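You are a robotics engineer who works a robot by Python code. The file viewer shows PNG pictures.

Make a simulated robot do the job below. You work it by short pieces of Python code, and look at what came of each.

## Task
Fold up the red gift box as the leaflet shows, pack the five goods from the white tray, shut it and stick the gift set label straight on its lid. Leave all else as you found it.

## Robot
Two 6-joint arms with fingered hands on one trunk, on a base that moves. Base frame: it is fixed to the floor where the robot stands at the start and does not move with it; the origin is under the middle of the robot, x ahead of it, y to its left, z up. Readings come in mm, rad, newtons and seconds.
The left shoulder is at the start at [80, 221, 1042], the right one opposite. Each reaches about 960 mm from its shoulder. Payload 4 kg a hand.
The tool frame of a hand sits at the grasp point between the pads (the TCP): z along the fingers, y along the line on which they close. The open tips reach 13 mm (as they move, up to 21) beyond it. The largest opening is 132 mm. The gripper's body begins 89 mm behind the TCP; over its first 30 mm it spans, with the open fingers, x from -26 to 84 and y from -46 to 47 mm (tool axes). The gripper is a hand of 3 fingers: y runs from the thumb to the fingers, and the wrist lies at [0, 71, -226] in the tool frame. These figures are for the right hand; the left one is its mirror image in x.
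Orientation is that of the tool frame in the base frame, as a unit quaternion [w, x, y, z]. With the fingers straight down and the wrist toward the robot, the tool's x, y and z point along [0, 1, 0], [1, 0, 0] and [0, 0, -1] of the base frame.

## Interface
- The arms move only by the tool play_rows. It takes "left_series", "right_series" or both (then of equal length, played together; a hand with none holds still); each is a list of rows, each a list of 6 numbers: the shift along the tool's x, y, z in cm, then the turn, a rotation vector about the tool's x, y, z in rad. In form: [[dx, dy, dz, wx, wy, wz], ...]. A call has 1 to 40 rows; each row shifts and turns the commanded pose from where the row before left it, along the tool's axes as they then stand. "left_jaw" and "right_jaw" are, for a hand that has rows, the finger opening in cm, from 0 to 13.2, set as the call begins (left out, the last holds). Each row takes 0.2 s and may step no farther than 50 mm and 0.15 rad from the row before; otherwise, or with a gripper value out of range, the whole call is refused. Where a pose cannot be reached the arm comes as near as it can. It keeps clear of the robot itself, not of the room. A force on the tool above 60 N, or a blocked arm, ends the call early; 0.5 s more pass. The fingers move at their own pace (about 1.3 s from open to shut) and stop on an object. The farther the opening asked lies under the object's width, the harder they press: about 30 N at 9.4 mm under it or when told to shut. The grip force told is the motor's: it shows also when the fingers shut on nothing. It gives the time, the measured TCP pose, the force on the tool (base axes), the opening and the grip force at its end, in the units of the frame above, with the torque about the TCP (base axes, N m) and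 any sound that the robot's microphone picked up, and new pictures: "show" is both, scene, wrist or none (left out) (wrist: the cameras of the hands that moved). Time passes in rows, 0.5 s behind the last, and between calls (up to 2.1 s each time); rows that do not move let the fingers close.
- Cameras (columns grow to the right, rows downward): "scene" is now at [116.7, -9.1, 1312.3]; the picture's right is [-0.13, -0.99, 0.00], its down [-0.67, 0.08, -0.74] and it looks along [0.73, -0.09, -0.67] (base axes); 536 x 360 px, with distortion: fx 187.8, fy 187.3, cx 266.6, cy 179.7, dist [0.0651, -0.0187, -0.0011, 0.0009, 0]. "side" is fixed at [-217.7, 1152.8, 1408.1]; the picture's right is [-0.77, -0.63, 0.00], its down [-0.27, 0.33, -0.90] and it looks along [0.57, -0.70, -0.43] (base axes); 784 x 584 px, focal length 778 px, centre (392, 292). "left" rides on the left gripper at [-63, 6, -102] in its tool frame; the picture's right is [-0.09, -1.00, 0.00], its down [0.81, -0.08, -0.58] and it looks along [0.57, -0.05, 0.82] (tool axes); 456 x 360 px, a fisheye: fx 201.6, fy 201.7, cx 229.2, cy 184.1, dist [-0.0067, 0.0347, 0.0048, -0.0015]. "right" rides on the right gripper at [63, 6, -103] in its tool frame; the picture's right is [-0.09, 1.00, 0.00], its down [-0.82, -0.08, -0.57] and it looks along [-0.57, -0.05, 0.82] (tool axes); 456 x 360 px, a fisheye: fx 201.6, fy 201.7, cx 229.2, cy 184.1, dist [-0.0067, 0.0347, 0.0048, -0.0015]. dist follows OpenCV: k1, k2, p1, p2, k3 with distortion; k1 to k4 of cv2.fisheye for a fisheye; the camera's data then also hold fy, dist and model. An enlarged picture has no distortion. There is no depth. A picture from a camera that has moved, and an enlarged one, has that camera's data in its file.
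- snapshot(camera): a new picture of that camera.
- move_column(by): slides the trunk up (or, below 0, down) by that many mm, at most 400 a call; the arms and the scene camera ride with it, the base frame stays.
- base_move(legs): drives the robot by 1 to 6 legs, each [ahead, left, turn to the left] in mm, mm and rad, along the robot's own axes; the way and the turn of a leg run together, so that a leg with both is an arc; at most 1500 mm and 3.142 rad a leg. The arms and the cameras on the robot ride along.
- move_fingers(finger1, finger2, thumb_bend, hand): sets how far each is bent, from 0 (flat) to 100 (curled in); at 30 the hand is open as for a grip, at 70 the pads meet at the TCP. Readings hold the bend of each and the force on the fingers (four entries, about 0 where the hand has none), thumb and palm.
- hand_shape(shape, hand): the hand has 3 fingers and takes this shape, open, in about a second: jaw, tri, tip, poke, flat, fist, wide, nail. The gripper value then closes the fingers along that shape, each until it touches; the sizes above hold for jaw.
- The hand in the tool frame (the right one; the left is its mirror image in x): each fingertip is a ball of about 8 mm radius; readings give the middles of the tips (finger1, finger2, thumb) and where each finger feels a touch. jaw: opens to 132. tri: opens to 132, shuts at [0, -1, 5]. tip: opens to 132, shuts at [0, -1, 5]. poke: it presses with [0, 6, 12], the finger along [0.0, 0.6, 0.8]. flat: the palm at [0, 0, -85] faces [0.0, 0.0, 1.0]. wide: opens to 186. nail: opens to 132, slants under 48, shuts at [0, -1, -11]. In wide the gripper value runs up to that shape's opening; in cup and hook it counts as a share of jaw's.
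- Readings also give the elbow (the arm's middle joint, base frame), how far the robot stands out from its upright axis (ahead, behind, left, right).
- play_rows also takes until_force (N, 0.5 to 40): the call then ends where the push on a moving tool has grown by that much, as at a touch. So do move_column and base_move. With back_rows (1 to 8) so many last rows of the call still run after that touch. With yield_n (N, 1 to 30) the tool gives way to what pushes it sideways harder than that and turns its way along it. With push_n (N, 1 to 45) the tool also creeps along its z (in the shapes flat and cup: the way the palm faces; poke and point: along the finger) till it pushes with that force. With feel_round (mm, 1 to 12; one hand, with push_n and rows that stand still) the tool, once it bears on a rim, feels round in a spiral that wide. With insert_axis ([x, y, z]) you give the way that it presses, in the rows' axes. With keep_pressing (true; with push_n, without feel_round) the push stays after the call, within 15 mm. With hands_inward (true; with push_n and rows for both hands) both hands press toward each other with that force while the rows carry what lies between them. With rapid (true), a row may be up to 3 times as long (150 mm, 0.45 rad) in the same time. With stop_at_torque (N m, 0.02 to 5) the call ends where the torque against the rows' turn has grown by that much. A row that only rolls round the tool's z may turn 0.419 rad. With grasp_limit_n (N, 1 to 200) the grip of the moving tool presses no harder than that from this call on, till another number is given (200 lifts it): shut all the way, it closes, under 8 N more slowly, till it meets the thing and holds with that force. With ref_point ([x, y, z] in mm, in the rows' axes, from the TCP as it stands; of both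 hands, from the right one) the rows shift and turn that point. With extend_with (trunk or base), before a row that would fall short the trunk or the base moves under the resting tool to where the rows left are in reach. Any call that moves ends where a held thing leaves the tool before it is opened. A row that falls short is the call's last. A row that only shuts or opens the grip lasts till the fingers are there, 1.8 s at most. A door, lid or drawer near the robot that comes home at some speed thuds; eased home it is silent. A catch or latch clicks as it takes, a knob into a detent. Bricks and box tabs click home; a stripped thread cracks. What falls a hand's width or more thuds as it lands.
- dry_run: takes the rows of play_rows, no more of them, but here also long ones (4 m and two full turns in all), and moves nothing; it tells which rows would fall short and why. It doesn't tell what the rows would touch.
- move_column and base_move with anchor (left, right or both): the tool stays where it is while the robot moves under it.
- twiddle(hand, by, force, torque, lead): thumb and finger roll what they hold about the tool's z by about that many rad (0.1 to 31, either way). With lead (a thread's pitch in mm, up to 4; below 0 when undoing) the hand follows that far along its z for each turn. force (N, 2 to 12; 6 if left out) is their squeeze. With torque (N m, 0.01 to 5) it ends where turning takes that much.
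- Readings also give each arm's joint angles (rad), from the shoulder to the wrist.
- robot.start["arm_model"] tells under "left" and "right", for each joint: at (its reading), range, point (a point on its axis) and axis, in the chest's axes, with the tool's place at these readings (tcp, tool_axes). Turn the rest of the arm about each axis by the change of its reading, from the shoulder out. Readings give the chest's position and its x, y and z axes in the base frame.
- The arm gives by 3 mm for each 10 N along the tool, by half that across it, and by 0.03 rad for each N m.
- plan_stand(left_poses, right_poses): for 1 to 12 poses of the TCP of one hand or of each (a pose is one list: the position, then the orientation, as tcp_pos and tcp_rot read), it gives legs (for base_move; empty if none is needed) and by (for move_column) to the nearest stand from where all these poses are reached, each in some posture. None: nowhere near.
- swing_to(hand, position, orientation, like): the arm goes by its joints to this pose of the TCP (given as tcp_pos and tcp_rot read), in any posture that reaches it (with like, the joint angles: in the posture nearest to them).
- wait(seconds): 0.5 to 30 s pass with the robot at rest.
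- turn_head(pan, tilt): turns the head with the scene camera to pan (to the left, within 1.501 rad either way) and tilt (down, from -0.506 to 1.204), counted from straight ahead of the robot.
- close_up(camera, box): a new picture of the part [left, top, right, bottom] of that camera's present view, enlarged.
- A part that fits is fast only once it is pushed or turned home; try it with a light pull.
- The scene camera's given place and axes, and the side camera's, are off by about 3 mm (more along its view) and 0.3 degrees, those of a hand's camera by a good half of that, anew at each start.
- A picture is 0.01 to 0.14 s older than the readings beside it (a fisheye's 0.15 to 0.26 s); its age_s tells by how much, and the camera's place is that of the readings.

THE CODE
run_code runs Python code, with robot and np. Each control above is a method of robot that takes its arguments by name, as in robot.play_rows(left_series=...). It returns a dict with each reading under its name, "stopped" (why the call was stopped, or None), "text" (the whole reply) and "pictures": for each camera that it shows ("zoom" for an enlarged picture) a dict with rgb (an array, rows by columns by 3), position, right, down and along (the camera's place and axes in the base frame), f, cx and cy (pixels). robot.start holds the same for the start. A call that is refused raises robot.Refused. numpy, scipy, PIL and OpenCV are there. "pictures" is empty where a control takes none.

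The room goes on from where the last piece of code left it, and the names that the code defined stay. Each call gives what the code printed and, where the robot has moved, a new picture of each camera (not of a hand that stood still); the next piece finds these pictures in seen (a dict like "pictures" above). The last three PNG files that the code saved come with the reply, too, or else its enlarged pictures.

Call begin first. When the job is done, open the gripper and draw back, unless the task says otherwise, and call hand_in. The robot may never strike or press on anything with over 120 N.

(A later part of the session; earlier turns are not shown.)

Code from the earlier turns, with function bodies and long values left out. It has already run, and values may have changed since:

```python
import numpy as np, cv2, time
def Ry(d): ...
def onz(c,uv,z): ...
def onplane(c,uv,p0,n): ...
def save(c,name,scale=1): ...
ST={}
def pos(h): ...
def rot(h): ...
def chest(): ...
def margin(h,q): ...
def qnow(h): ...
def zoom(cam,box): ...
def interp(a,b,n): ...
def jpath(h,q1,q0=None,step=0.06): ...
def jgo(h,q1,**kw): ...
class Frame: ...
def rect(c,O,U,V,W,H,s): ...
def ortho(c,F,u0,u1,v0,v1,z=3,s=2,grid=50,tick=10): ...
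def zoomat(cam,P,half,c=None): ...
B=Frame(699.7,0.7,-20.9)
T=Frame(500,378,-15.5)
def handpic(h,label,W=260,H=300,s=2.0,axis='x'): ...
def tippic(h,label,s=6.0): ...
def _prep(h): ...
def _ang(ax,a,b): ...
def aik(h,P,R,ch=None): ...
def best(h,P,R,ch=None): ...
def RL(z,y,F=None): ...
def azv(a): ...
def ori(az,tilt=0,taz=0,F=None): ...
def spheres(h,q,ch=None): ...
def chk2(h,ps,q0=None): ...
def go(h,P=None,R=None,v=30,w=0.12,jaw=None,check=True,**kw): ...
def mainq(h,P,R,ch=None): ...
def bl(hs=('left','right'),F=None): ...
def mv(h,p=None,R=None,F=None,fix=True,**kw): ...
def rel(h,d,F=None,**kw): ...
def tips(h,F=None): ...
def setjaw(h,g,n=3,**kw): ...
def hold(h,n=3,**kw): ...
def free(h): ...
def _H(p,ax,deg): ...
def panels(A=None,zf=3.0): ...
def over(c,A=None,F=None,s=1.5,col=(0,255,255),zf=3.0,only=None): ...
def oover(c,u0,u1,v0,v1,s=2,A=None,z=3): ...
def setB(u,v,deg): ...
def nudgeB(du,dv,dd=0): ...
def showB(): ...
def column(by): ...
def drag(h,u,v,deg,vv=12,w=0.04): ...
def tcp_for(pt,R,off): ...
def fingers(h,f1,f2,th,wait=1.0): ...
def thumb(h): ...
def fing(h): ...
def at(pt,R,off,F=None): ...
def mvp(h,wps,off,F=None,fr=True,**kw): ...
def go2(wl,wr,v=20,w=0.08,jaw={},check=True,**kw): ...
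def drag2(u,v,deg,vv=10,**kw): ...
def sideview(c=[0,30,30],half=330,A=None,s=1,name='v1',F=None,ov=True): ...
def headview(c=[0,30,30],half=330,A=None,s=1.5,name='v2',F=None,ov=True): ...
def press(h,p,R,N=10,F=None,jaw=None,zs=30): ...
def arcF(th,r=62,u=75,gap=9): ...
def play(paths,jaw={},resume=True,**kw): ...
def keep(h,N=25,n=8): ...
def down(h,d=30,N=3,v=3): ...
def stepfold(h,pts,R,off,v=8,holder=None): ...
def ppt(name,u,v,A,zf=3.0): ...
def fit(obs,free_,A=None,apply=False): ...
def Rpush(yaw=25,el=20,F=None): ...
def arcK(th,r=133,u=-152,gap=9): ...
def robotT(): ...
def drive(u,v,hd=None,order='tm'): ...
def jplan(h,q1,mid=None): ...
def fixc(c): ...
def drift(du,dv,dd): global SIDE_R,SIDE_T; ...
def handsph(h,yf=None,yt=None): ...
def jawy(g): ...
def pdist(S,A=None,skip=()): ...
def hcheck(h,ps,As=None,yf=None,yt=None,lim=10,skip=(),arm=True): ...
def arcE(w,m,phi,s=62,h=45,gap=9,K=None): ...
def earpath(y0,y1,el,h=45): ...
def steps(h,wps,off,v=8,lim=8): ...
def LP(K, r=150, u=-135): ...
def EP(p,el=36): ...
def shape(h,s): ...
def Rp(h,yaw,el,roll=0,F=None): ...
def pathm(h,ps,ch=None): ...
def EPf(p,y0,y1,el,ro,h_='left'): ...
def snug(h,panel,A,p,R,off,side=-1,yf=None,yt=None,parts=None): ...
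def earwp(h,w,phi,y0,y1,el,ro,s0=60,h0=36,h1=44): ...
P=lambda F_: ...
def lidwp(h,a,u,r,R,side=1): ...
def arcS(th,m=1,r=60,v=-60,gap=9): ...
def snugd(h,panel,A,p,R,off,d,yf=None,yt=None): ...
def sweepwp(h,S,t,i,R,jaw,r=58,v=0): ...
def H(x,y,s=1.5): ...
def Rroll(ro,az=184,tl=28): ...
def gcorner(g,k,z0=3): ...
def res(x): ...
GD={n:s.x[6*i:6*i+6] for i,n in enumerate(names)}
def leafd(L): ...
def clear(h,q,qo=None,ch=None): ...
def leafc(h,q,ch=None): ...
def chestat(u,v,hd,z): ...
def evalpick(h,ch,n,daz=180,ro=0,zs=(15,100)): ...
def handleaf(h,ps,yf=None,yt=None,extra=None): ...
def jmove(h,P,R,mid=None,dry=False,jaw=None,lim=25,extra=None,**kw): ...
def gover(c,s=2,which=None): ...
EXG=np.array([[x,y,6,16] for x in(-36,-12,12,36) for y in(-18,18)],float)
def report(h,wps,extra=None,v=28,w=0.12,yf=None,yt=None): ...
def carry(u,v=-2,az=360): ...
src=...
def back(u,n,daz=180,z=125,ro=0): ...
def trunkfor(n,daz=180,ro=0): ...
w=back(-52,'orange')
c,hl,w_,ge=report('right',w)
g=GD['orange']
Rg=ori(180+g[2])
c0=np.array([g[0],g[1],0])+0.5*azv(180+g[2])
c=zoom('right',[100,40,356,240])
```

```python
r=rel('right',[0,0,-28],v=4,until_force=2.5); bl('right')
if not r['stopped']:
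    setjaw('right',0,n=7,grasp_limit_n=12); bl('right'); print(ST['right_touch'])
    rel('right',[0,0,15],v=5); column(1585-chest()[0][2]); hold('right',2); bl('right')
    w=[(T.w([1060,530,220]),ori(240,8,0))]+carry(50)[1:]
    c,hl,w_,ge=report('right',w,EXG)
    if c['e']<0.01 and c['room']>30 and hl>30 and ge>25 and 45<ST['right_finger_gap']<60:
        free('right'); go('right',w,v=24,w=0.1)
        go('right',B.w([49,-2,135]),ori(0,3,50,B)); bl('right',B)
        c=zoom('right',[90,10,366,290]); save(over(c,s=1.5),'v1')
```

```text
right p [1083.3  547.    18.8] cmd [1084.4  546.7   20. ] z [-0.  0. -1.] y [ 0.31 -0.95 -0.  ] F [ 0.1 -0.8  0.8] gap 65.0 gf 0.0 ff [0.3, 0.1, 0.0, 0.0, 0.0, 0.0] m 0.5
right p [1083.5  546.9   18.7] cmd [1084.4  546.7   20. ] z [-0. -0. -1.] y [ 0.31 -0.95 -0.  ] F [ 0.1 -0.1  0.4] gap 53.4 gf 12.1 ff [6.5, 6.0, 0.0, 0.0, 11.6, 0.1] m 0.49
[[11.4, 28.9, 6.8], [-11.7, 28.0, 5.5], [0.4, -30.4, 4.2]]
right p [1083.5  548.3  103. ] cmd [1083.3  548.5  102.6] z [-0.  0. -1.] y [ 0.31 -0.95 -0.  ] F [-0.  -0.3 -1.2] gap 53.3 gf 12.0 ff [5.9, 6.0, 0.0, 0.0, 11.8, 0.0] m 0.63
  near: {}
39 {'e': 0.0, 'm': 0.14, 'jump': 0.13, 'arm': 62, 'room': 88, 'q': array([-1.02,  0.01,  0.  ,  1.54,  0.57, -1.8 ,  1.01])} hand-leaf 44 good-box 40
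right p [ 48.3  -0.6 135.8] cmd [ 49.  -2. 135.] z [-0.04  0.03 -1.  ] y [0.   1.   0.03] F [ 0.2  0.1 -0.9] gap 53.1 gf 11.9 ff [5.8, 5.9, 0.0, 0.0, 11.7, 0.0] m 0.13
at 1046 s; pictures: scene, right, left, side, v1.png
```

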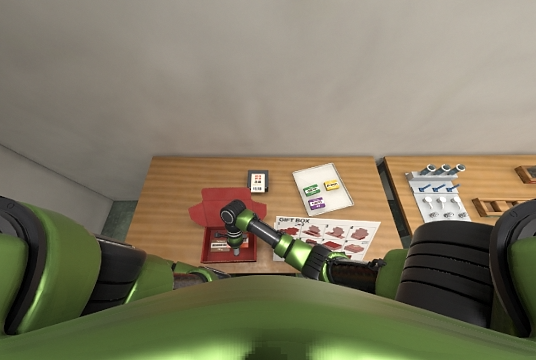

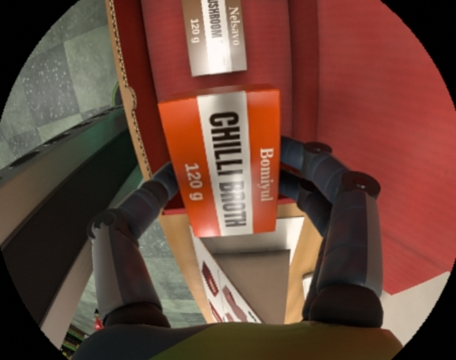

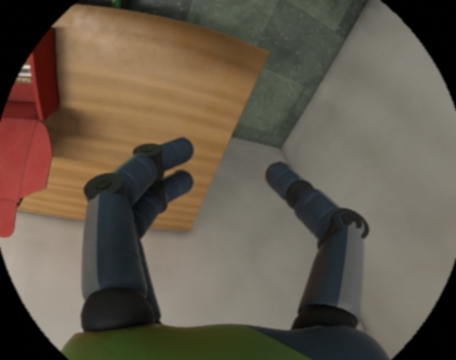

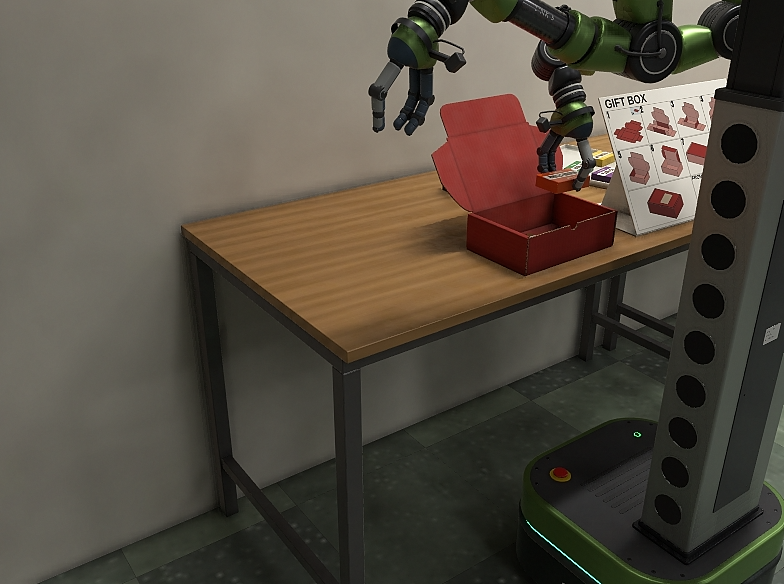

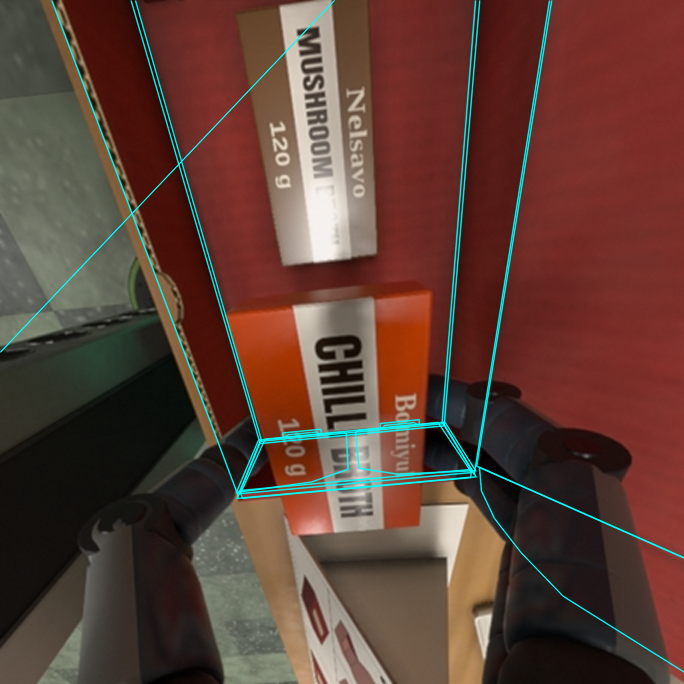

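```python
print('brown right edge',B.l(onz(c,[H(282,265),H(377,256)],825)).round(1))
def inhand(c,pxs,zt,h='right',s=1.5):
    P=onplane(c,[H(*p,s) for p in pxs],pos(h)+rot(h)@[0,0,zt],rot(h)[:,2]); return ((P-pos(h))@rot(h)).round(1)
print(inhand(c,[(227,312),(431,291),(420,526),(290,534)],-7))
column(-20)
go('right',[(B.w([47,-2,90]),ori(0,F=B)),(B.w([47,-2,34]),ori(0,F=B))],v=12); hold('right',2); bl('right',B)
r=down('right',20,2,v=2); bl('right',B)
if B.l(pos('right'))[2]<22:
    setjaw('right',64,n=5); mv('right',[47,-2,110],F=B,v=15); column(20)
c=zoom('right',[90,10,366,290]); save(c,'v1',1.5)
```

```text
brown right edge [[ -7.  -30.3  25. ]
 [ -6.1  26.6  25. ]]
[[ 47.3 -29.4  -7. ]
 [ 47.4  29.1  -7. ]
 [-49.8  30.2  -7. ]
 [-49.8 -30.3  -7. ]]
right p [47.1 -1.  32.5] cmd [47. -2. 34.] z [-0. -0. -1.] y [ 0.  1. -0.] F [ 0.4  0.5 -1.2] gap 53.1 gf 11.8 ff [5.8, 5.9, 0.0, 0.0, 11.8, 0.0] m 0.34
stopped: stopped in row 10 (right hand): the force on the tool changed by as much as was asked; the commanded pose now 
right p [47.1 -1.4 18.2] cmd [47.1 -1.4 18.2] z [-0.  0. -1.] y [0. 1. 0.] F [ 0.1  0.8 -0.2] gap 53.1 gf 12.2 ff [6.0, 6.1, 0.0, 0.0, 12.0, 0.0] m 0.39
at 1057 s; pictures: scene, right, side, v1.png
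```

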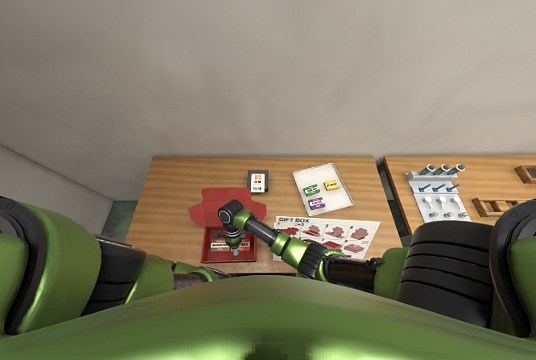

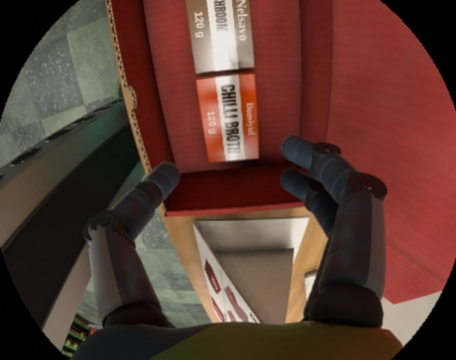

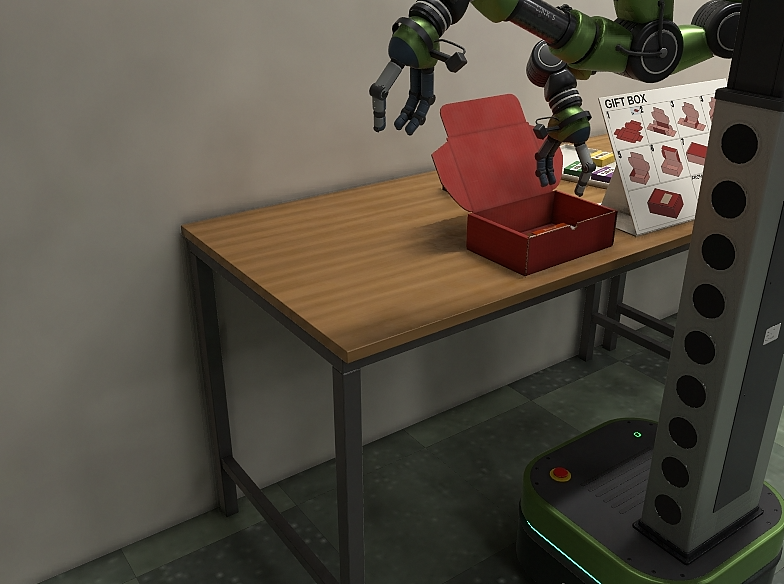

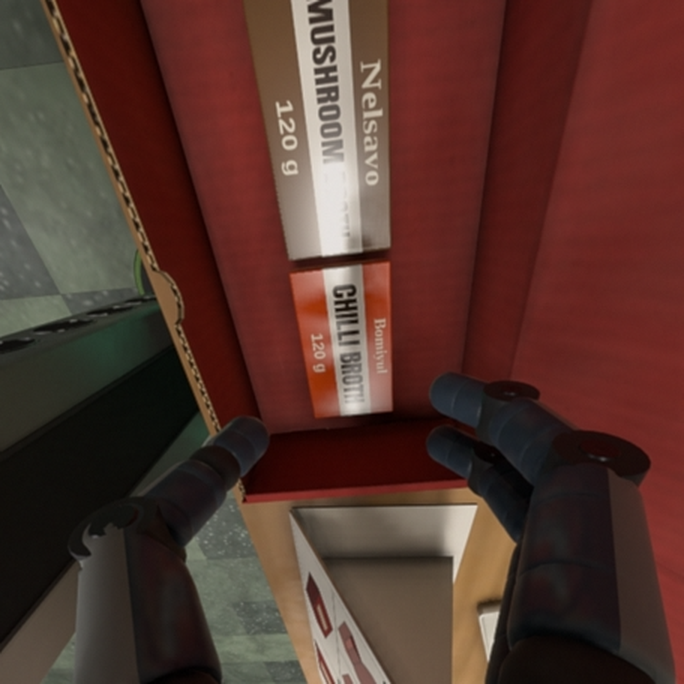

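```python
del GD['brown'],GD['orange']
trunkfor('green',270); print(); trunkfor('green',270,8);print(); trunkfor('purple',270); print(); trunkfor('purple',270,-10)
w=back(50,'green',270,110); c,hl,w_,ge=report('right',w,None,yf=55,yt=-56); print([pathm('right',[x])[0] for x in w])
```

```text
1560 [(0.29, 79, np.float64(-1.4)), (0.42, 51, np.float64(-1.58))]
1550 [(0.48, 54, np.float64(-1.49)), (0.38, 39, np.float64(-1.63))]
1540 [(0.46, 38, np.float64(-1.55)), (0.34, 29, np.float64(-1.66))]
1530 [(0.41, 26, np.float64(-1.59)), (0.31, 20, np.float64(-1.7))]
1520 [(0.37, 15, np.float64(-1.63)), (0.28, 12, np.float64(-1.73))]
1510 [(0.34, 6, np.float64(-1.67)), (0.24, 4, np.float64(-1.76))]
1500 [(0.3, -2, np.float64(-1.7)), (0.22, -3, np.float64(-1.79))]
1490 [(0.27, -9, np.float64(-1.74)), (0.19, -9, np.float64(-1.82))]
1480 [(0.24, -14, np.float64(-1.77)), (0.16, -14, np.float64(-1.85))]

1580 [(0.34, 67, np.float64(-1.33)), (0.51, 45, np.float64(-1.5))]
1570 [(0.51, 45, np.float64(-1.41)), (0.47, 34, np.float64(-1.54))]
1560 [(0.55, 30, np.float64(-1.46)), (0.44, 24, np.float64(-1.57))]
1550 [(0.5, 17, np.float64(-1.5)), (0.4, 14, np.float64(-1.61))]
1540 [(0.46, 6, np.float64(-1.54)), (0.37, 5, np.float64(-1.64))]
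1530 [(0.43, -4, np.float64(-1.58)), (0.34, -4, np.float64(-1.67))]
1520 [(0.4, -14, np.float64(-1.61)), (0.31, -12, np.float64(-1.7))]
1510 [(0.36, -23, np.float64(-1.64)), (0.28, -20, np.float64(-1.72))]
1500 [(0.33, -31, np.float64(-1.67)), (0.26, -28, np.float64(-1.75))]
1490 [(0.31, -38, np.float64(-1.7)), (0.23, -35, np.float64(-1.78))]
1480 [(0.28, -44, np.float64(-1.73)), (0.2, -41, np.float64(-1.8))]

1590 [(0.5, 22, np.float64(-1.51)), (0.4, 27, np.float64(-1.61))]
1580 [(0.46, 14, np.float64(-1.55)), (0.37, 20, np.float64(-1.64))]
1570 [(0.42, 6, np.float64(-1.58)), (0.33, 13, np.float64(-1.67))]
1560 [(0.39, -2, np.float64(-1.62)), (0.3, 7, np.float64(-1.7))]
1550 [(0.36, -9, np.float64(-1.65)), (0.28, 0, np.float64(-1.73))]
1540 [(0.33, -15, np.float64(-1.68)), (0.25, -6, np.float64(-1.76))]
1530 [(0.3, -22, np.float64(-1.71)), (0.22, -12, np.float64(-1.79))]
1520 [(0.27, -28, np.float64(-1.74)), (0.19, -18, np.float64(-1.81))]
1510 [(0.24, -35, np.float64(-1.76)), (0.17, -24, np.float64(-1.84))]
1500 [(0.22, -40, np.float64(-1.79)), (0.14, -29, np.float64(-1.86))]
1490 [(0.19, -44, np.float64(-1.82)), (0.12, -35, np.float64(-1.89))]
1480 [(0.16, -41, np.float64(-1.84)), (0.09, -41, np.float64(-1.91))]

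1590 [(0.47, 50, np.float64(-1.49)), (0.37, 40, np.float64(-1.63))]
1580 [(0.46, 34, np.float64(-1.55)), (0.33, 30, np.float64(-1.68))]
1570 [(0.41, 21, np.float64(-1.6)), (0.29, 20, np.float64(-1.71))]
1560 [(0.36, 10, np.float64(-1.64)), (0.26, 11, np.float64(-1.75))]
1550 [(0.32, 0, np.float64(-1.68)), (0.23, 3, np.float64(-1.78))]
1540 [(0.29, -10, np.float64(-1.72)), (0.2, -6, np.float64(-1.81))]
1530 [(0.25, -19, np.float64(-1.75)), (0.16, -13, np.float64(-1.84))]
1520 [(0.22, -27, np.float64(-1.79)), (0.14, -21, np.float64(-1.87))]
1510 [(0.19, -35, np.float64(-1.82)), (0.11, -28, np.float64(-1.9))]
1500 [(0.16, -43, np.float64(-1.85)), (0.08, -35, np.float64(-1.93))]
1490 [(0.13, -49, np.float64(-1.88)), (0.05, -42, np.float64(-1.95))]
1480 [(0.1, -54, np.float64(-1.91)), (0.03, -48, np.float64(-1.98))]
  near: {}
34 {'e': 0.0, 'm': 0.05, 'jump': 0.16, 'arm': 65, 'room': 67, 'q': array([ 0.22,  0.38,  0.  ,  0.95,  0.58, -1.73,  0.98])} hand-leaf 49 good-box 999
[0.45, 0.14, 0.33, 0.05, 0.28]
at 1057 s; pictures: none, as the robot has not moved
```

```python
g=GD['green']; w[3]=(T.w([g[0],450,230]),ori(285,18,0))
c,hl,w_,ge=report('right',w,None,yf=55,yt=-56)
if c['e']<0.01 and c['room']>30 and hl>30:
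    free('right'); go('right',w[:1],v=28); go('right',w[1:],v=28,w=0.12,jaw=92)
    Rg=ori(270+g[2]); column(1556-chest()[0][2]); mv('right',[g[0],g[1],48],Rg,v=10); hold('right',2); bl('right'); print(clear('right',qnow('right')))
    c=zoom('right',[70,20,386,270]); save(gover(c,2),'v1')
```

```text
near: {}
34 {'e': 0.0, 'm': 0.14, 'jump': 0.17, 'arm': 65, 'room': 65, 'q': array([ 0.22,  0.38,  0.  ,  0.95,  0.58, -1.73,  0.98])} hand-leaf 49 good-box 999
right p [987.3 431.1  48.4] cmd [988.  429.8  48. ] z [ 0. -0. -1.] y [0.94 0.34 0.  ] F [-0.1 -0.5  0.2] gap 91.3 gf 0.0 ff [0.0, 0.0, 0.0, 0.1, 0.0, 0.1] m 0.39
(np.float64(312.10049586334696), np.float64(44.25723451439845))
at 1069 s; pictures: scene, right, left, side, v1.png
```

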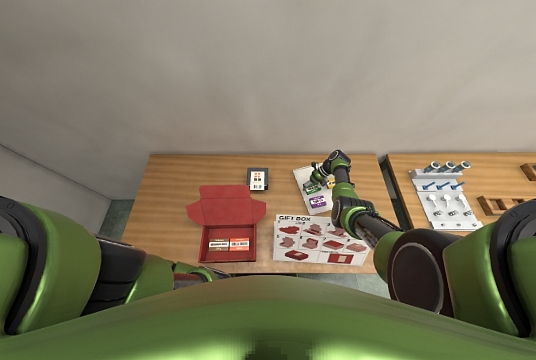

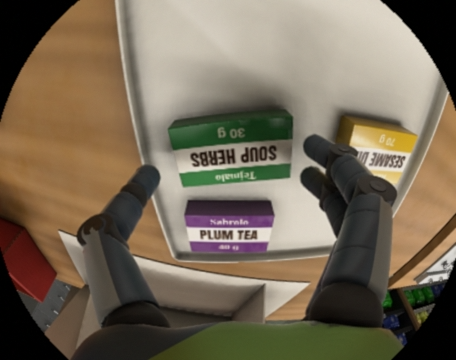

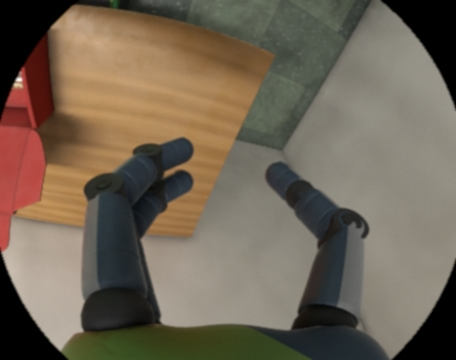

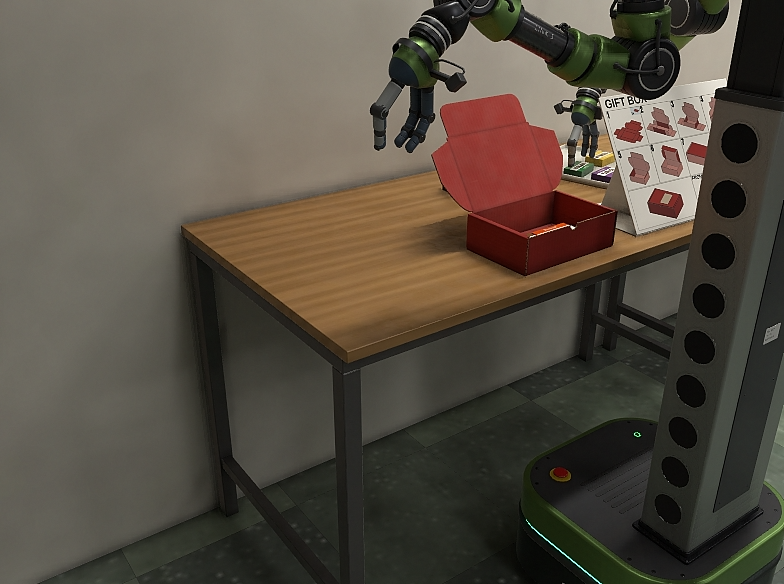

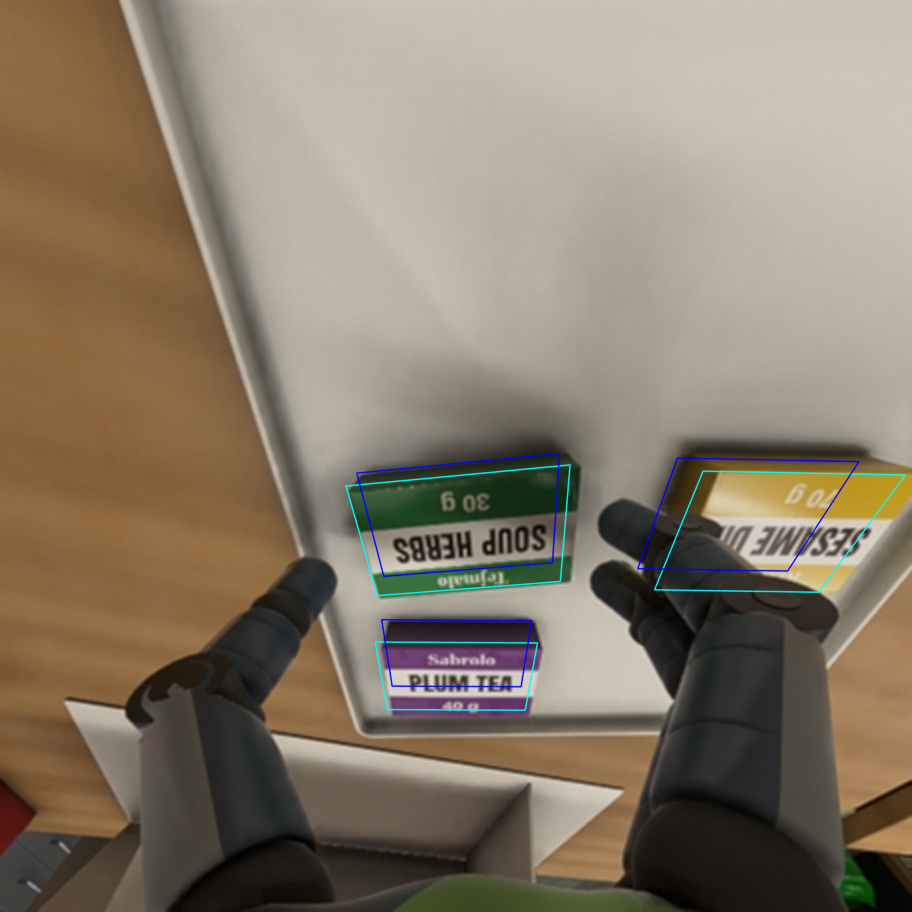

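```python
for n in GD: GD[n][:2]+=3*azv(270+GD[n][2])[:2]
g=GD['green']; mv('right',[g[0],g[1],46],Rg,v=5)
r=rel('right',[0,0,-28],v=4,until_force=2.5); bl('right')
def carry270(u,v=-2):
    return [(T.w([880,420,345]),ori(275,28,10)),(T.w([690,190,355]),ori(285,25,45)),(B.w([u+10,v-15,225]),ori(275,12,50,B)),(B.w([u,v,135]),ori(270,F=B))]
EXL=EXG[:,[1,0,2,3]]
if not r['stopped']:
    setjaw('right',0,n=7,grasp_limit_n=10); bl('right'); print(ST['right_touch']); zpick=T.l(pos('right'))[2]
    rel('right',[0,0,15],v=5); column(1585-chest()[0][2]); hold('right',2); bl('right')
    w=[(T.w([990,450,120]),ori(288,5,0)),(T.w([980,460,230]),ori(285,18,0))]+carry270(-35)
    c,hl,w_,ge=report('right',w,EXL)
    if c['e']<0.01 and c['room']>30 and hl>30 and ge>25 and 70<ST['right_finger_gap']<85:
        free('right'); go('right',w,v=24,w=0.1); bl('right',B)
        c=zoom('right',[90,10,366,290]); save(over(c,s=1.5),'v1')
        hcheck('right',[(B.w([-35,-2,z]),ori(270,F=B)) for z in (38,60,100)],None,*jawy(90),lim=25)
```

```text
stopped: stopped in row 7 (right hand): the force on the tool changed by as much as was asked; the commanded pose now l
right p [989.5 431.3  17.4] cmd [989.5 431.3  17.4] z [-0.   -0.01 -1.  ] y [ 0.94  0.33 -0.  ] F [-0.3 -0.5  2.1] gap 91.3 gf 0.0 ff [1.0, 0.5, 0.0, 0.0, 0.1, 0.0] m 0.44
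at 1072 s; pictures: scene, right, side
```

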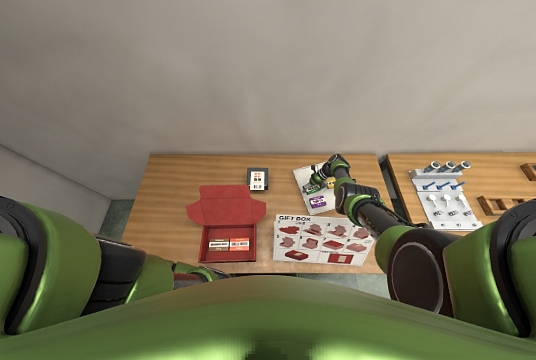

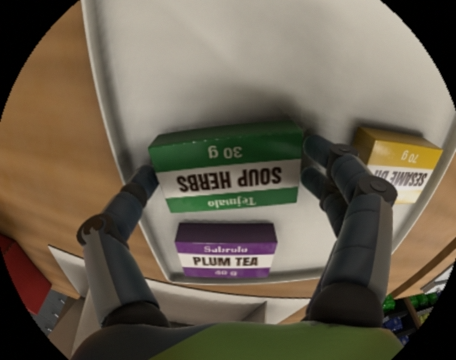

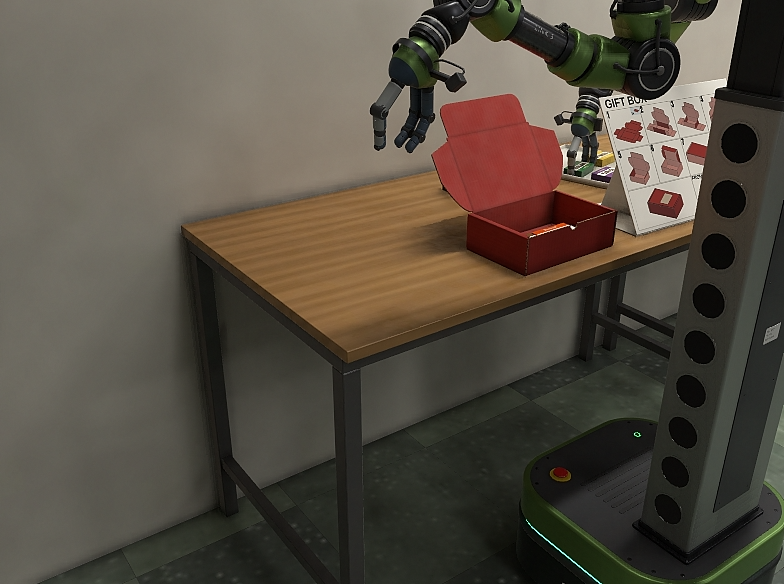

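```python
rel('right',[0,0,1.5]); setjaw('right',0,n=7,grasp_limit_n=10); bl('right'); print(ST['right_touch']); zpick=T.l(pos('right'))[2]
rel('right',[0,0,15],v=5); column(1585-chest()[0][2]); hold('right',2); bl('right')
w=[(T.w([990,450,120]),ori(288,5,0)),(T.w([980,460,230]),ori(285,18,0))]+carry270(-35)
c,hl,w_,ge=report('right',w,EXL)
if c['e']<0.01 and c['room']>30 and hl>30 and ge>25 and 70<ST['right_finger_gap']<85:
    free('right'); go('right',w,v=24,w=0.1); bl('right',B)
    c=zoom('right',[90,10,366,290]); save(over(c,s=1.5),'v1')
    hcheck('right',[(B.w([-35,-2,z]),ori(270,F=B)) for z in (38,60,100)],None,*jawy(90),lim=25)
```

```text
right p [990.4 432.3  20.2] cmd [989.5 431.3  18.9] z [-0.01 -0.   -1.  ] y [ 0.94  0.33 -0.01] F [-0.   0.  -0.2] gap 79.1 gf 10.1 ff [5.0, 4.9, 0.0, 0.0, 9.8, 0.0] m 0.45
[[10.9, 42.7, 5.7], [-12.2, 42.6, 5.0], [-0.5, -41.6, 4.4]]
right p [988.8 430.1  63.6] cmd [988.9 430.4  63.4] z [-0.01 -0.   -1.  ] y [ 0.94  0.33 -0.01] F [ 0.   0.2 -0.3] gap 79.1 gf 9.8 ff [4.9, 4.9, 0.1, 0.1, 9.8, 0.1] m 0.43
  near: {}
37 {'e': 0.0, 'm': 0.13, 'jump': 0.17, 'arm': 34, 'room': 65, 'q': array([-1.17,  0.04,  0.  ,  1.49,  0.34, -0.91,  2.59])} hand-leaf 50 good-box 53
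right p [-34.7  -3.7 132.7] cmd [-35.  -2. 135.] z [ 0.  0. -1.] y [1. 0. 0.] F [ 0.5  0.5 -1.1] gap 79.1 gf 9.5 ff [4.8, 4.9, 0.1, 0.1, 9.7, 0.0] m 0.41
  near: {'base': (22, 'fingtip', 0), 'eFL': (23, 'thumb1', 0), 'eKL': (24, 'thumb1', 0), 'tL': (18, 'thumb1', 0), 'iL': (18, 'thumb1', 0)}
at 1088 s; pictures: scene, right, left, side, v1.png
```

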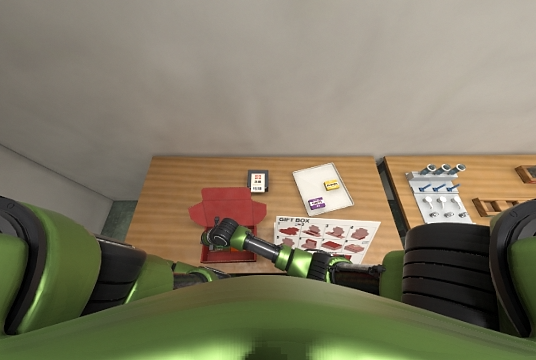

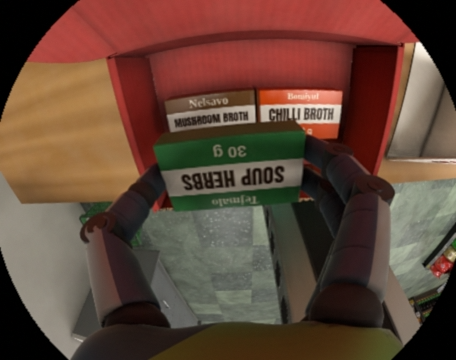

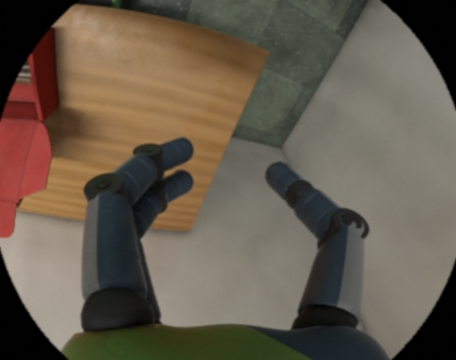

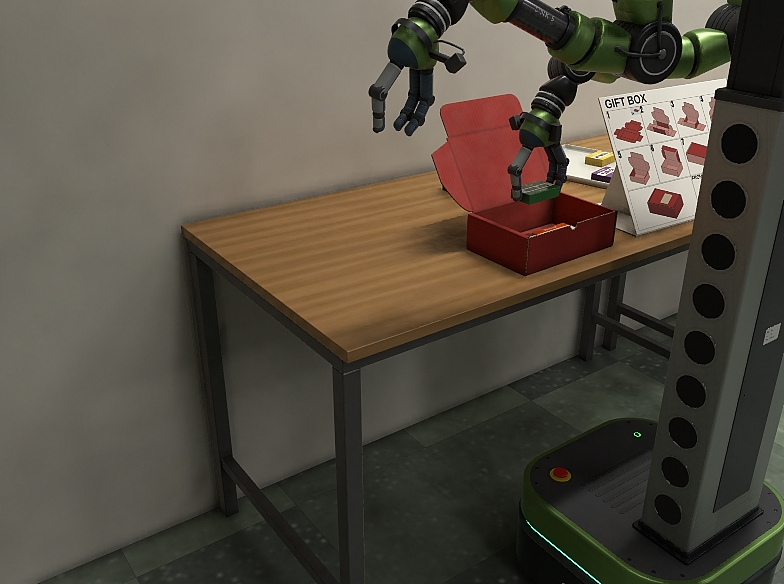

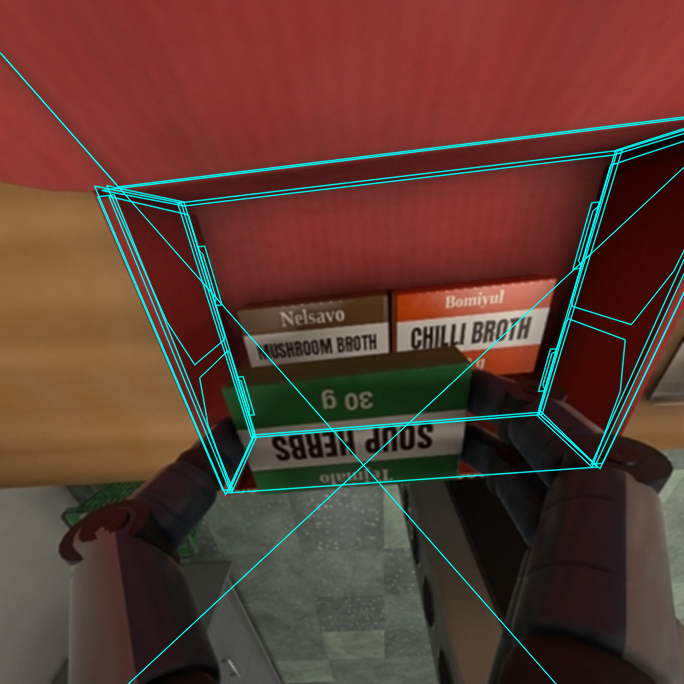

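```python
Rq=ori(270,F=B)
go('right',[(B.w([-43,-1,100]),Rq),(B.w([-43,-1,54]),Rq)],v=12); hold('right',2); bl('right',B)
r=down('right',20,1.5,v=2); bl('right',B)
if r['stopped']:
    setjaw('right',90,n=5); mv('right',[-43,-1,135],F=B,v=15)
c=zoom('right',[90,10,366,290]); save(c,'v1',1.5)
trunkfor('yellow')
```

```text
right p [-42.5  -0.8  50.5] cmd [-43.  -1.  54.] z [ 0.01  0.01 -1.  ] y [1.   0.   0.01] F [-0.2  0.5 -0.2] gap 79.1 gf 10.2 ff [4.9, 4.8, 0.0, 0.0, 9.9, 0.0] m 0.55
stopped: stopped in row 6 (right hand): the force on the tool changed by as much as was asked; the commanded pose now l
right p [-41.   -2.3  43.5] cmd [-41.   -2.3  43.5] z [ 0.01  0.   -1.  ] y [1.   0.   0.01] F [ 0.   0.2 -0.2] gap 79.1 gf 10.0 ff [4.9, 5.0, 0.0, 0.0, 9.7, 0.0] m 0.57
1590 [(0.34, 64, np.float64(-0.5)), (0.69, 46, np.float64(-0.64))]
1580 [(0.51, 43, np.float64(-0.56)), (0.77, 35, np.float64(-0.68))]
1570 [(0.62, 29, np.float64(-0.61)), (0.83, 25, np.float64(-0.71))]
1560 [(0.71, 17, np.float64(-0.65)), (0.84, 16, np.float64(-0.75))]
1550 [(0.78, 6, np.float64(-0.69)), (0.81, 7, np.float64(-0.78))]
1540 [(0.85, -4, np.float64(-0.72)), (0.78, -1, np.float64(-0.81))]
1530 [(0.84, -14, np.float64(-0.75)), (0.76, -9, np.float64(-0.84))]
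1520 [(0.81, -22, np.float64(-0.79)), (0.74, -17, np.float64(-0.87))]
1510 [(0.78, -31, np.float64(-0.82)), (0.71, -25, np.float64(-0.9))]
1500 [(0.75, -39, np.float64(-0.85)), (0.69, -32, np.float64(-0.93))]
1490 [(0.73, -46, np.float64(-0.88)), (0.68, -39, np.float64(-0.96))]
1480 [(0.71, -53, np.float64(-0.91)), (0.66, -46, np.float64(-0.99))]
at 1096 s; pictures: scene, right, side, v1.png
```

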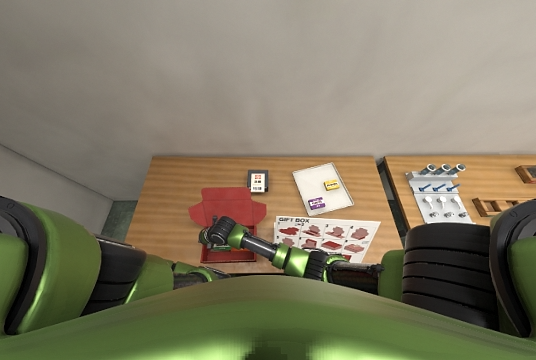

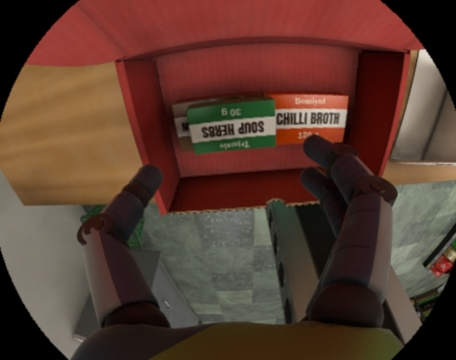

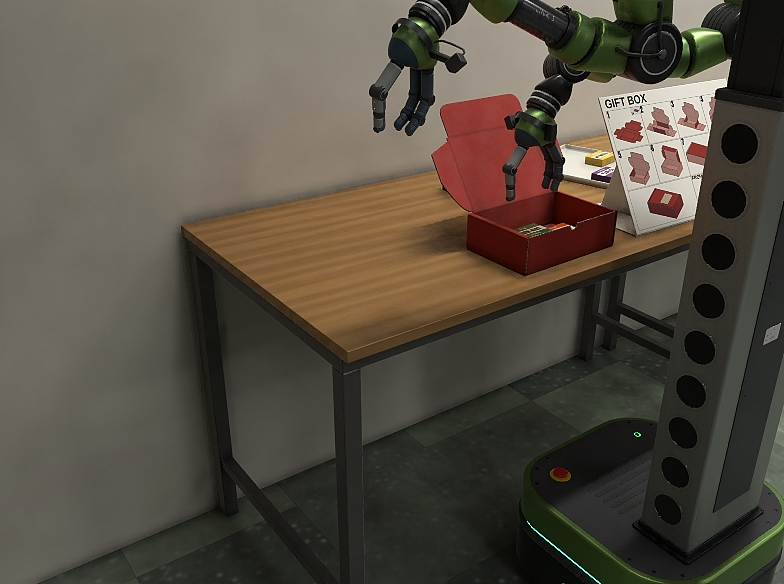

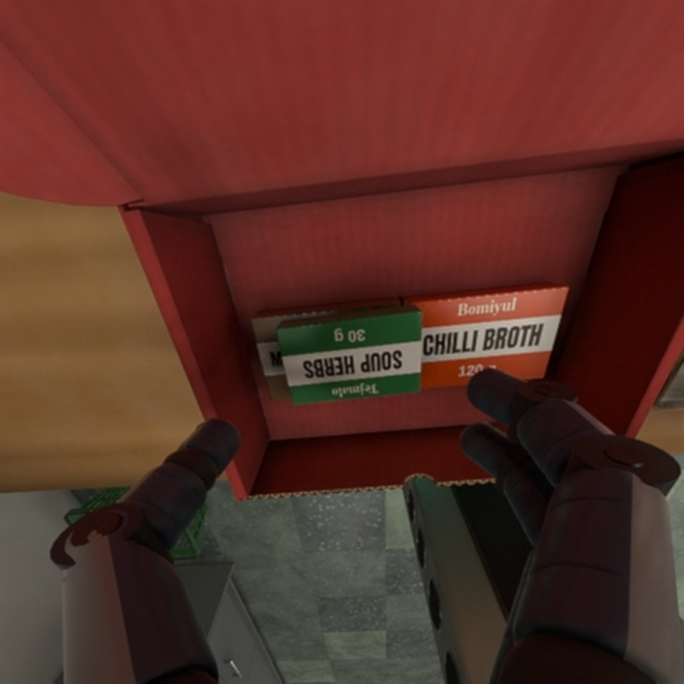

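```python
del GD['green']; g=GD['yellow']; Rg=ori(180+g[2])
w=carry270(-35)[::-1][1:]+[(T.w([1080,500,230]),ori(245,10,0)),(T.w([g[0],g[1]+20,130]),ori(205)),(T.w([g[0],g[1],48]),Rg)]
c,hl,w_,ge=report('right',w)
if c['e']<0.01 and c['room']>30 and hl>30:
    free('right'); go('right',w[:-1],v=28,w=0.12,jaw=62); mv('right',[g[0],g[1],48],Rg,v=15); hold('right',2); bl('right'); print(clear('right',qnow('right')))
    c=zoom('right',[100,40,356,240]); save(gover(c,2),'v1')
```

```text
near: {}
43 {'e': 0.0, 'm': 0.13, 'jump': 0.11, 'arm': 36, 'room': 39, 'q': array([ 0.4 ,  0.36,  0.  ,  0.8 ,  0.66, -0.68,  2.08])} hand-leaf 55 good-box 999
right p [1111.7  463.2   48.3] cmd [1110.7  461.8   48. ] z [-0. -0. -1.] y [ 0.23 -0.97  0.  ] F [ 0.8 -0.   0.2] gap 62.6 gf 0.0 ff [0.1, 0.0, 0.0, 0.1, 0.0, 0.0] m 0.79
(np.float64(312.2546739265953), np.float64(37.210756769778314))
at 1107 s; pictures: scene, right, side, v1.png
```

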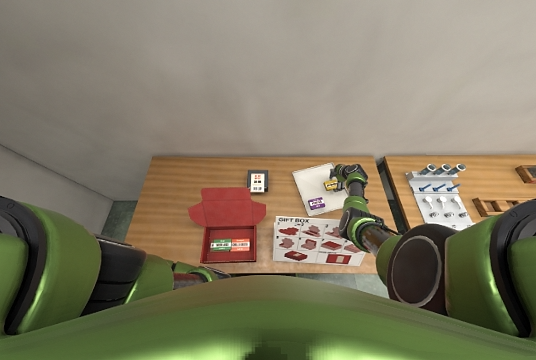

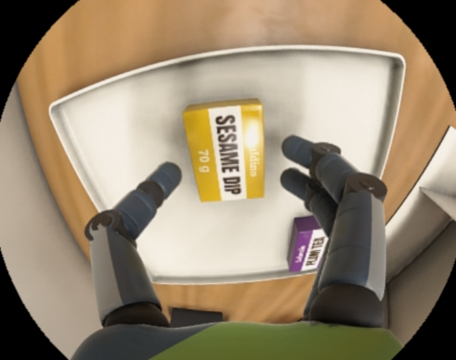

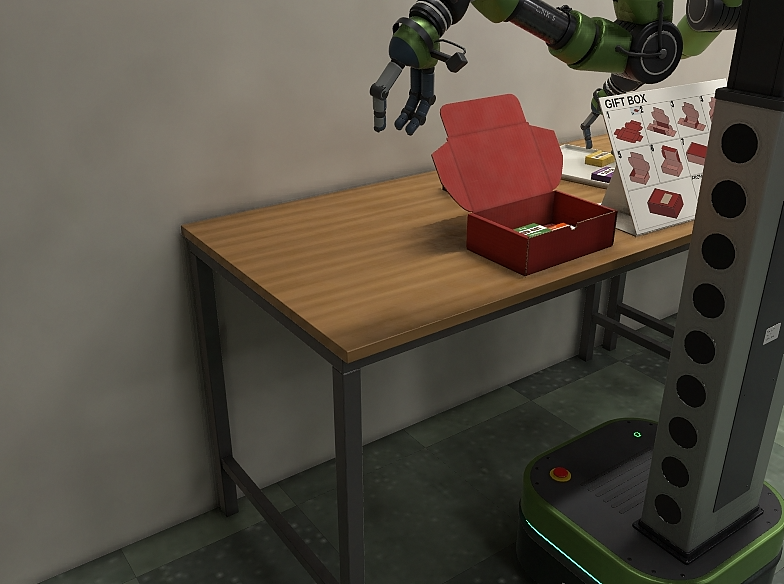

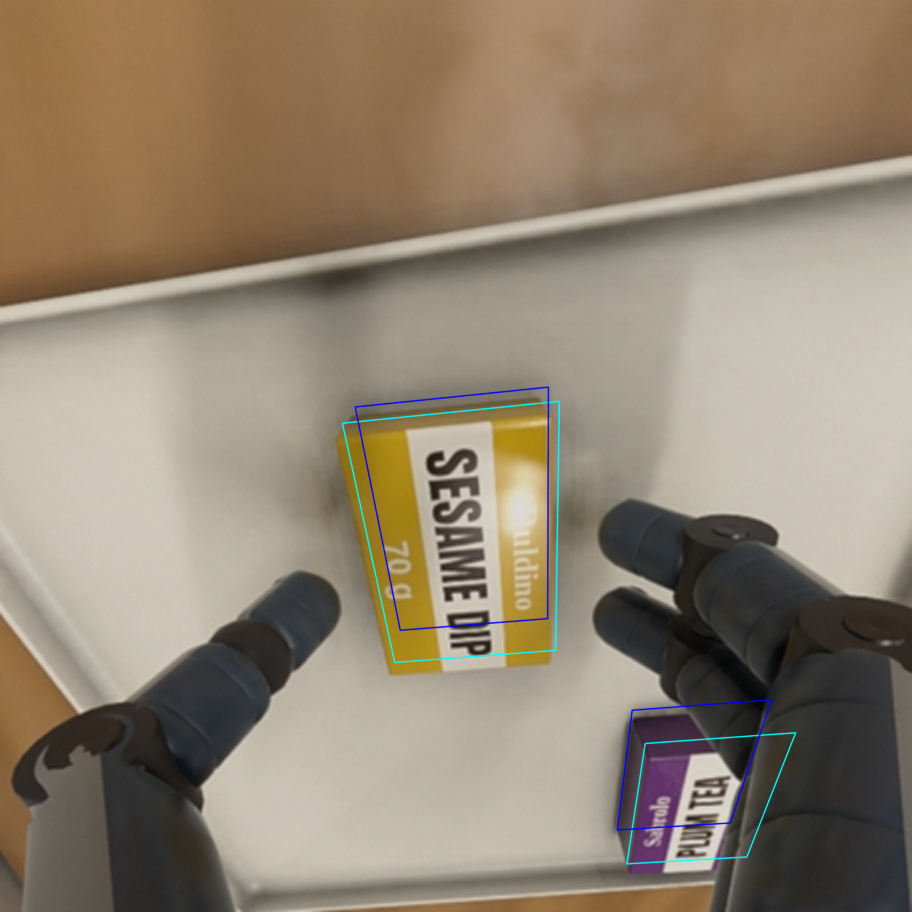

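```python
g[:2]+=-3.5*azv(270+g[2])[:2]+0.5*azv(g[2])[:2]
mv('right',[g[0]-0.5,g[1]-0.5,46],Rg,v=5)
r=rel('right',[0,0,-26],v=4,until_force=2.5); bl('right')
if T.l(pos('right'))[2]<22.5:
    if r['stopped']: rel('right',[0,0,1.5])
    setjaw('right',0,n=7,grasp_limit_n=10); bl('right'); print(ST['right_touch']); zpick=T.l(pos('right'))[2]
    rel('right',[0,0,25],v=6); hold('right',2); bl('right')
    w=[(T.w([g[0],g[1]+25,130]),ori(205)),(T.w([1060,510,220]),ori(240,8,0))]+carry(46)[1:]
    c,hl,w_,ge=report('right',w,EXG)
    if c['e']<0.01 and c['room']>30 and hl>30 and ge>25 and 40<ST['right_finger_gap']<55:
        free('right'); go('right',w,v=24,w=0.1)
        go('right',B.w([46,-2,110]),ori(0,1,50,B)); bl('right',B)
        c=zoom('right',[90,10,366,290]); save(c,'v1',1.5)
```

```text
right p [1104.6  461.7   21.6] cmd [1106.7  461.    20. ] z [-0. -0. -1.] y [ 0.23 -0.97  0.  ] F [-0.2  0.1 -0.3] gap 62.6 gf 0.0 ff [0.0, 0.0, 0.0, 0.1, 0.0, 0.0] m 0.59
right p [1104.9  461.5   21.1] cmd [1106.7  461.    20. ] z [-0. -0. -1.] y [ 0.23 -0.97  0.  ] F [ 0.1 -0.2 -0.1] gap 48.0 gf 10.3 ff [5.0, 5.0, 0.0, 0.1, 9.9, 0.0] m 0.59
[[9.9, 26.1, 5.2], [-12.1, 26.7, 4.5], [-0.4, -25.9, 3.9]]
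right p [1106.1  460.6   45.9] cmd [1106.7  461.    45. ] z [-0. -0. -1.] y [ 0.23 -0.97  0.  ] F [-0.3 -0.1 -0.5] gap 48.0 gf 10.0 ff [4.9, 4.9, 0.0, 0.0, 9.9, 0.1] m 0.8
  near: {}
42 {'e': 0.0, 'm': 0.14, 'jump': 0.12, 'arm': 60, 'room': 41, 'q': array([-1.02,  0.02,  0.  ,  1.54,  0.57, -1.8 ,  1.02])} hand-leaf 44 good-box 43
right p [ 45.6  -1.5 111.8] cmd [ 46.  -2. 110.] z [-0.01  0.01 -1.  ] y [0.   1.   0.01] F [ 1.2 -0.1 -1.1] gap 48.0 gf 10.1 ff [4.8, 4.8, 0.0, 0.0, 9.7, 0.1] m 0.18
at 1126 s; pictures: scene, right, side, v1.png
```

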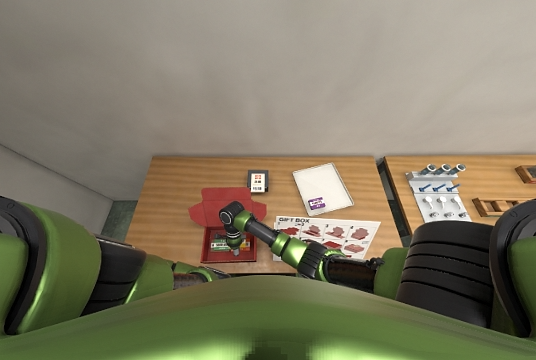

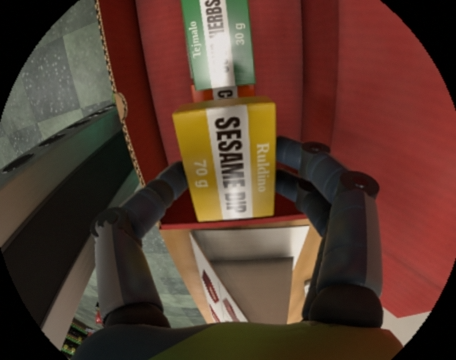

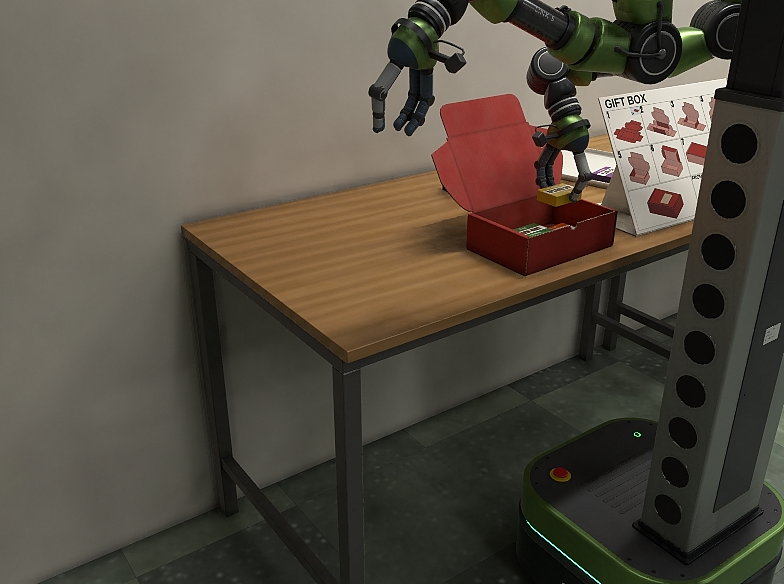

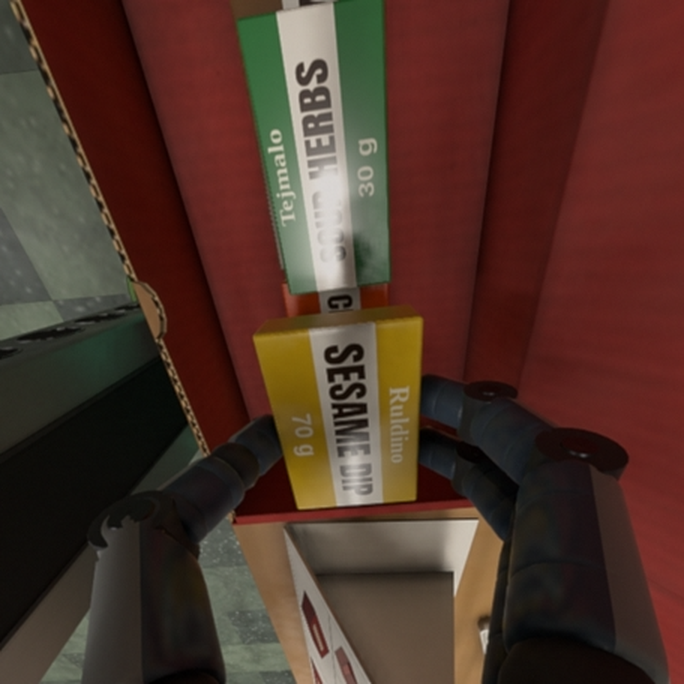

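```python
print('green right edge',B.l(onz(c,[H(290,294),H(389,284)],846)).round(1),inhand(c,[(254,335),(422,317),(416,501),(298,509)],-3))
Rq=ori(0,F=B)
go('right',[(B.w([46,-1.5,56]),Rq)],v=12); hold('right',2); bl('right',B)
r=down('right',20,1.5,v=2); bl('right',B)
if r['stopped']:
    setjaw('right',60,n=5); mv('right',[46,-2,110],F=B,v=15)
c=zoom('right',[90,10,366,290]); save(c,'v1',1.5)
del GD['yellow']; GD['purple'][:2]+=-1.5*azv(284)[:2]
for ro in (-8,-12,-16): print(ro); trunkfor('purple',270,ro) if 0 else None
g=GD['purple']
for ro in (-6,-10,-14,-18):
    R=ori(270+g[2])@Ry(ro); o=[]
    for z in (20,35,50,80):
        s=aik('right',T.w([g[0],g[1],z]),R)
        if s: q=s[int(np.argmin([abs(q[4]) for q in s]))]; o.append((round(margin('right',q),2),round(leafc('right',q))))
    print(ro,(T.M.T@R)[:,2].round(2),o)
print(ST['trunk travel left (down, up)'])
```

```text
green right edge [[  2.3 -25.1  46. ]
 [  2.4  23.4  46. ]] [[ 41.  -25.6  -3. ]
 [ 41.6  26.1  -3. ]
 [-35.2  27.4  -3. ]
 [-35.6 -25.6  -3. ]]
right p [45.7 -0.5 57.6] cmd [46.  -1.5 56. ] z [-0.  0. -1.] y [-0.  1.  0.] F [ 0.1  0.2 -0.6] gap 48.0 gf 10.0 ff [4.8, 4.9, 0.0, 0.0, 9.6, 0.0] m 0.32
stopped: stopped in row 9 (right hand): the force on the tool changed by as much as was asked; the commanded pose now l
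right p [44.  -0.2 44.4] cmd [44.  -0.2 44.4] z [-0.  0. -1.] y [-0.  1.  0.] F [ 0.6 -0.3 -0.8] gap 48.3 gf 10.0 ff [5.2, 5.1, 0.0, 0.0, 10.2, 0.1] m 0.37
-8
-12
-16
-6 [ 0.02 -0.1  -0.99] [(0.45, 27), (0.39, 27), (0.34, 29), (0.24, 34)]
-10 [ 0.04 -0.17 -0.98] [(0.46, 38), (0.39, 34), (0.33, 33), (0.22, 37)]
-14 [ 0.06 -0.23 -0.97] [(0.38, 61), (0.4, 48), (0.33, 43), (0.21, 42)]
-18 [ 0.07 -0.3  -0.95] [(0.35, 74), (0.35, 59), (0.21, 51)]
[-836.0, 4.0]
at 1134 s; pictures: scene, right, side, v1.png
```

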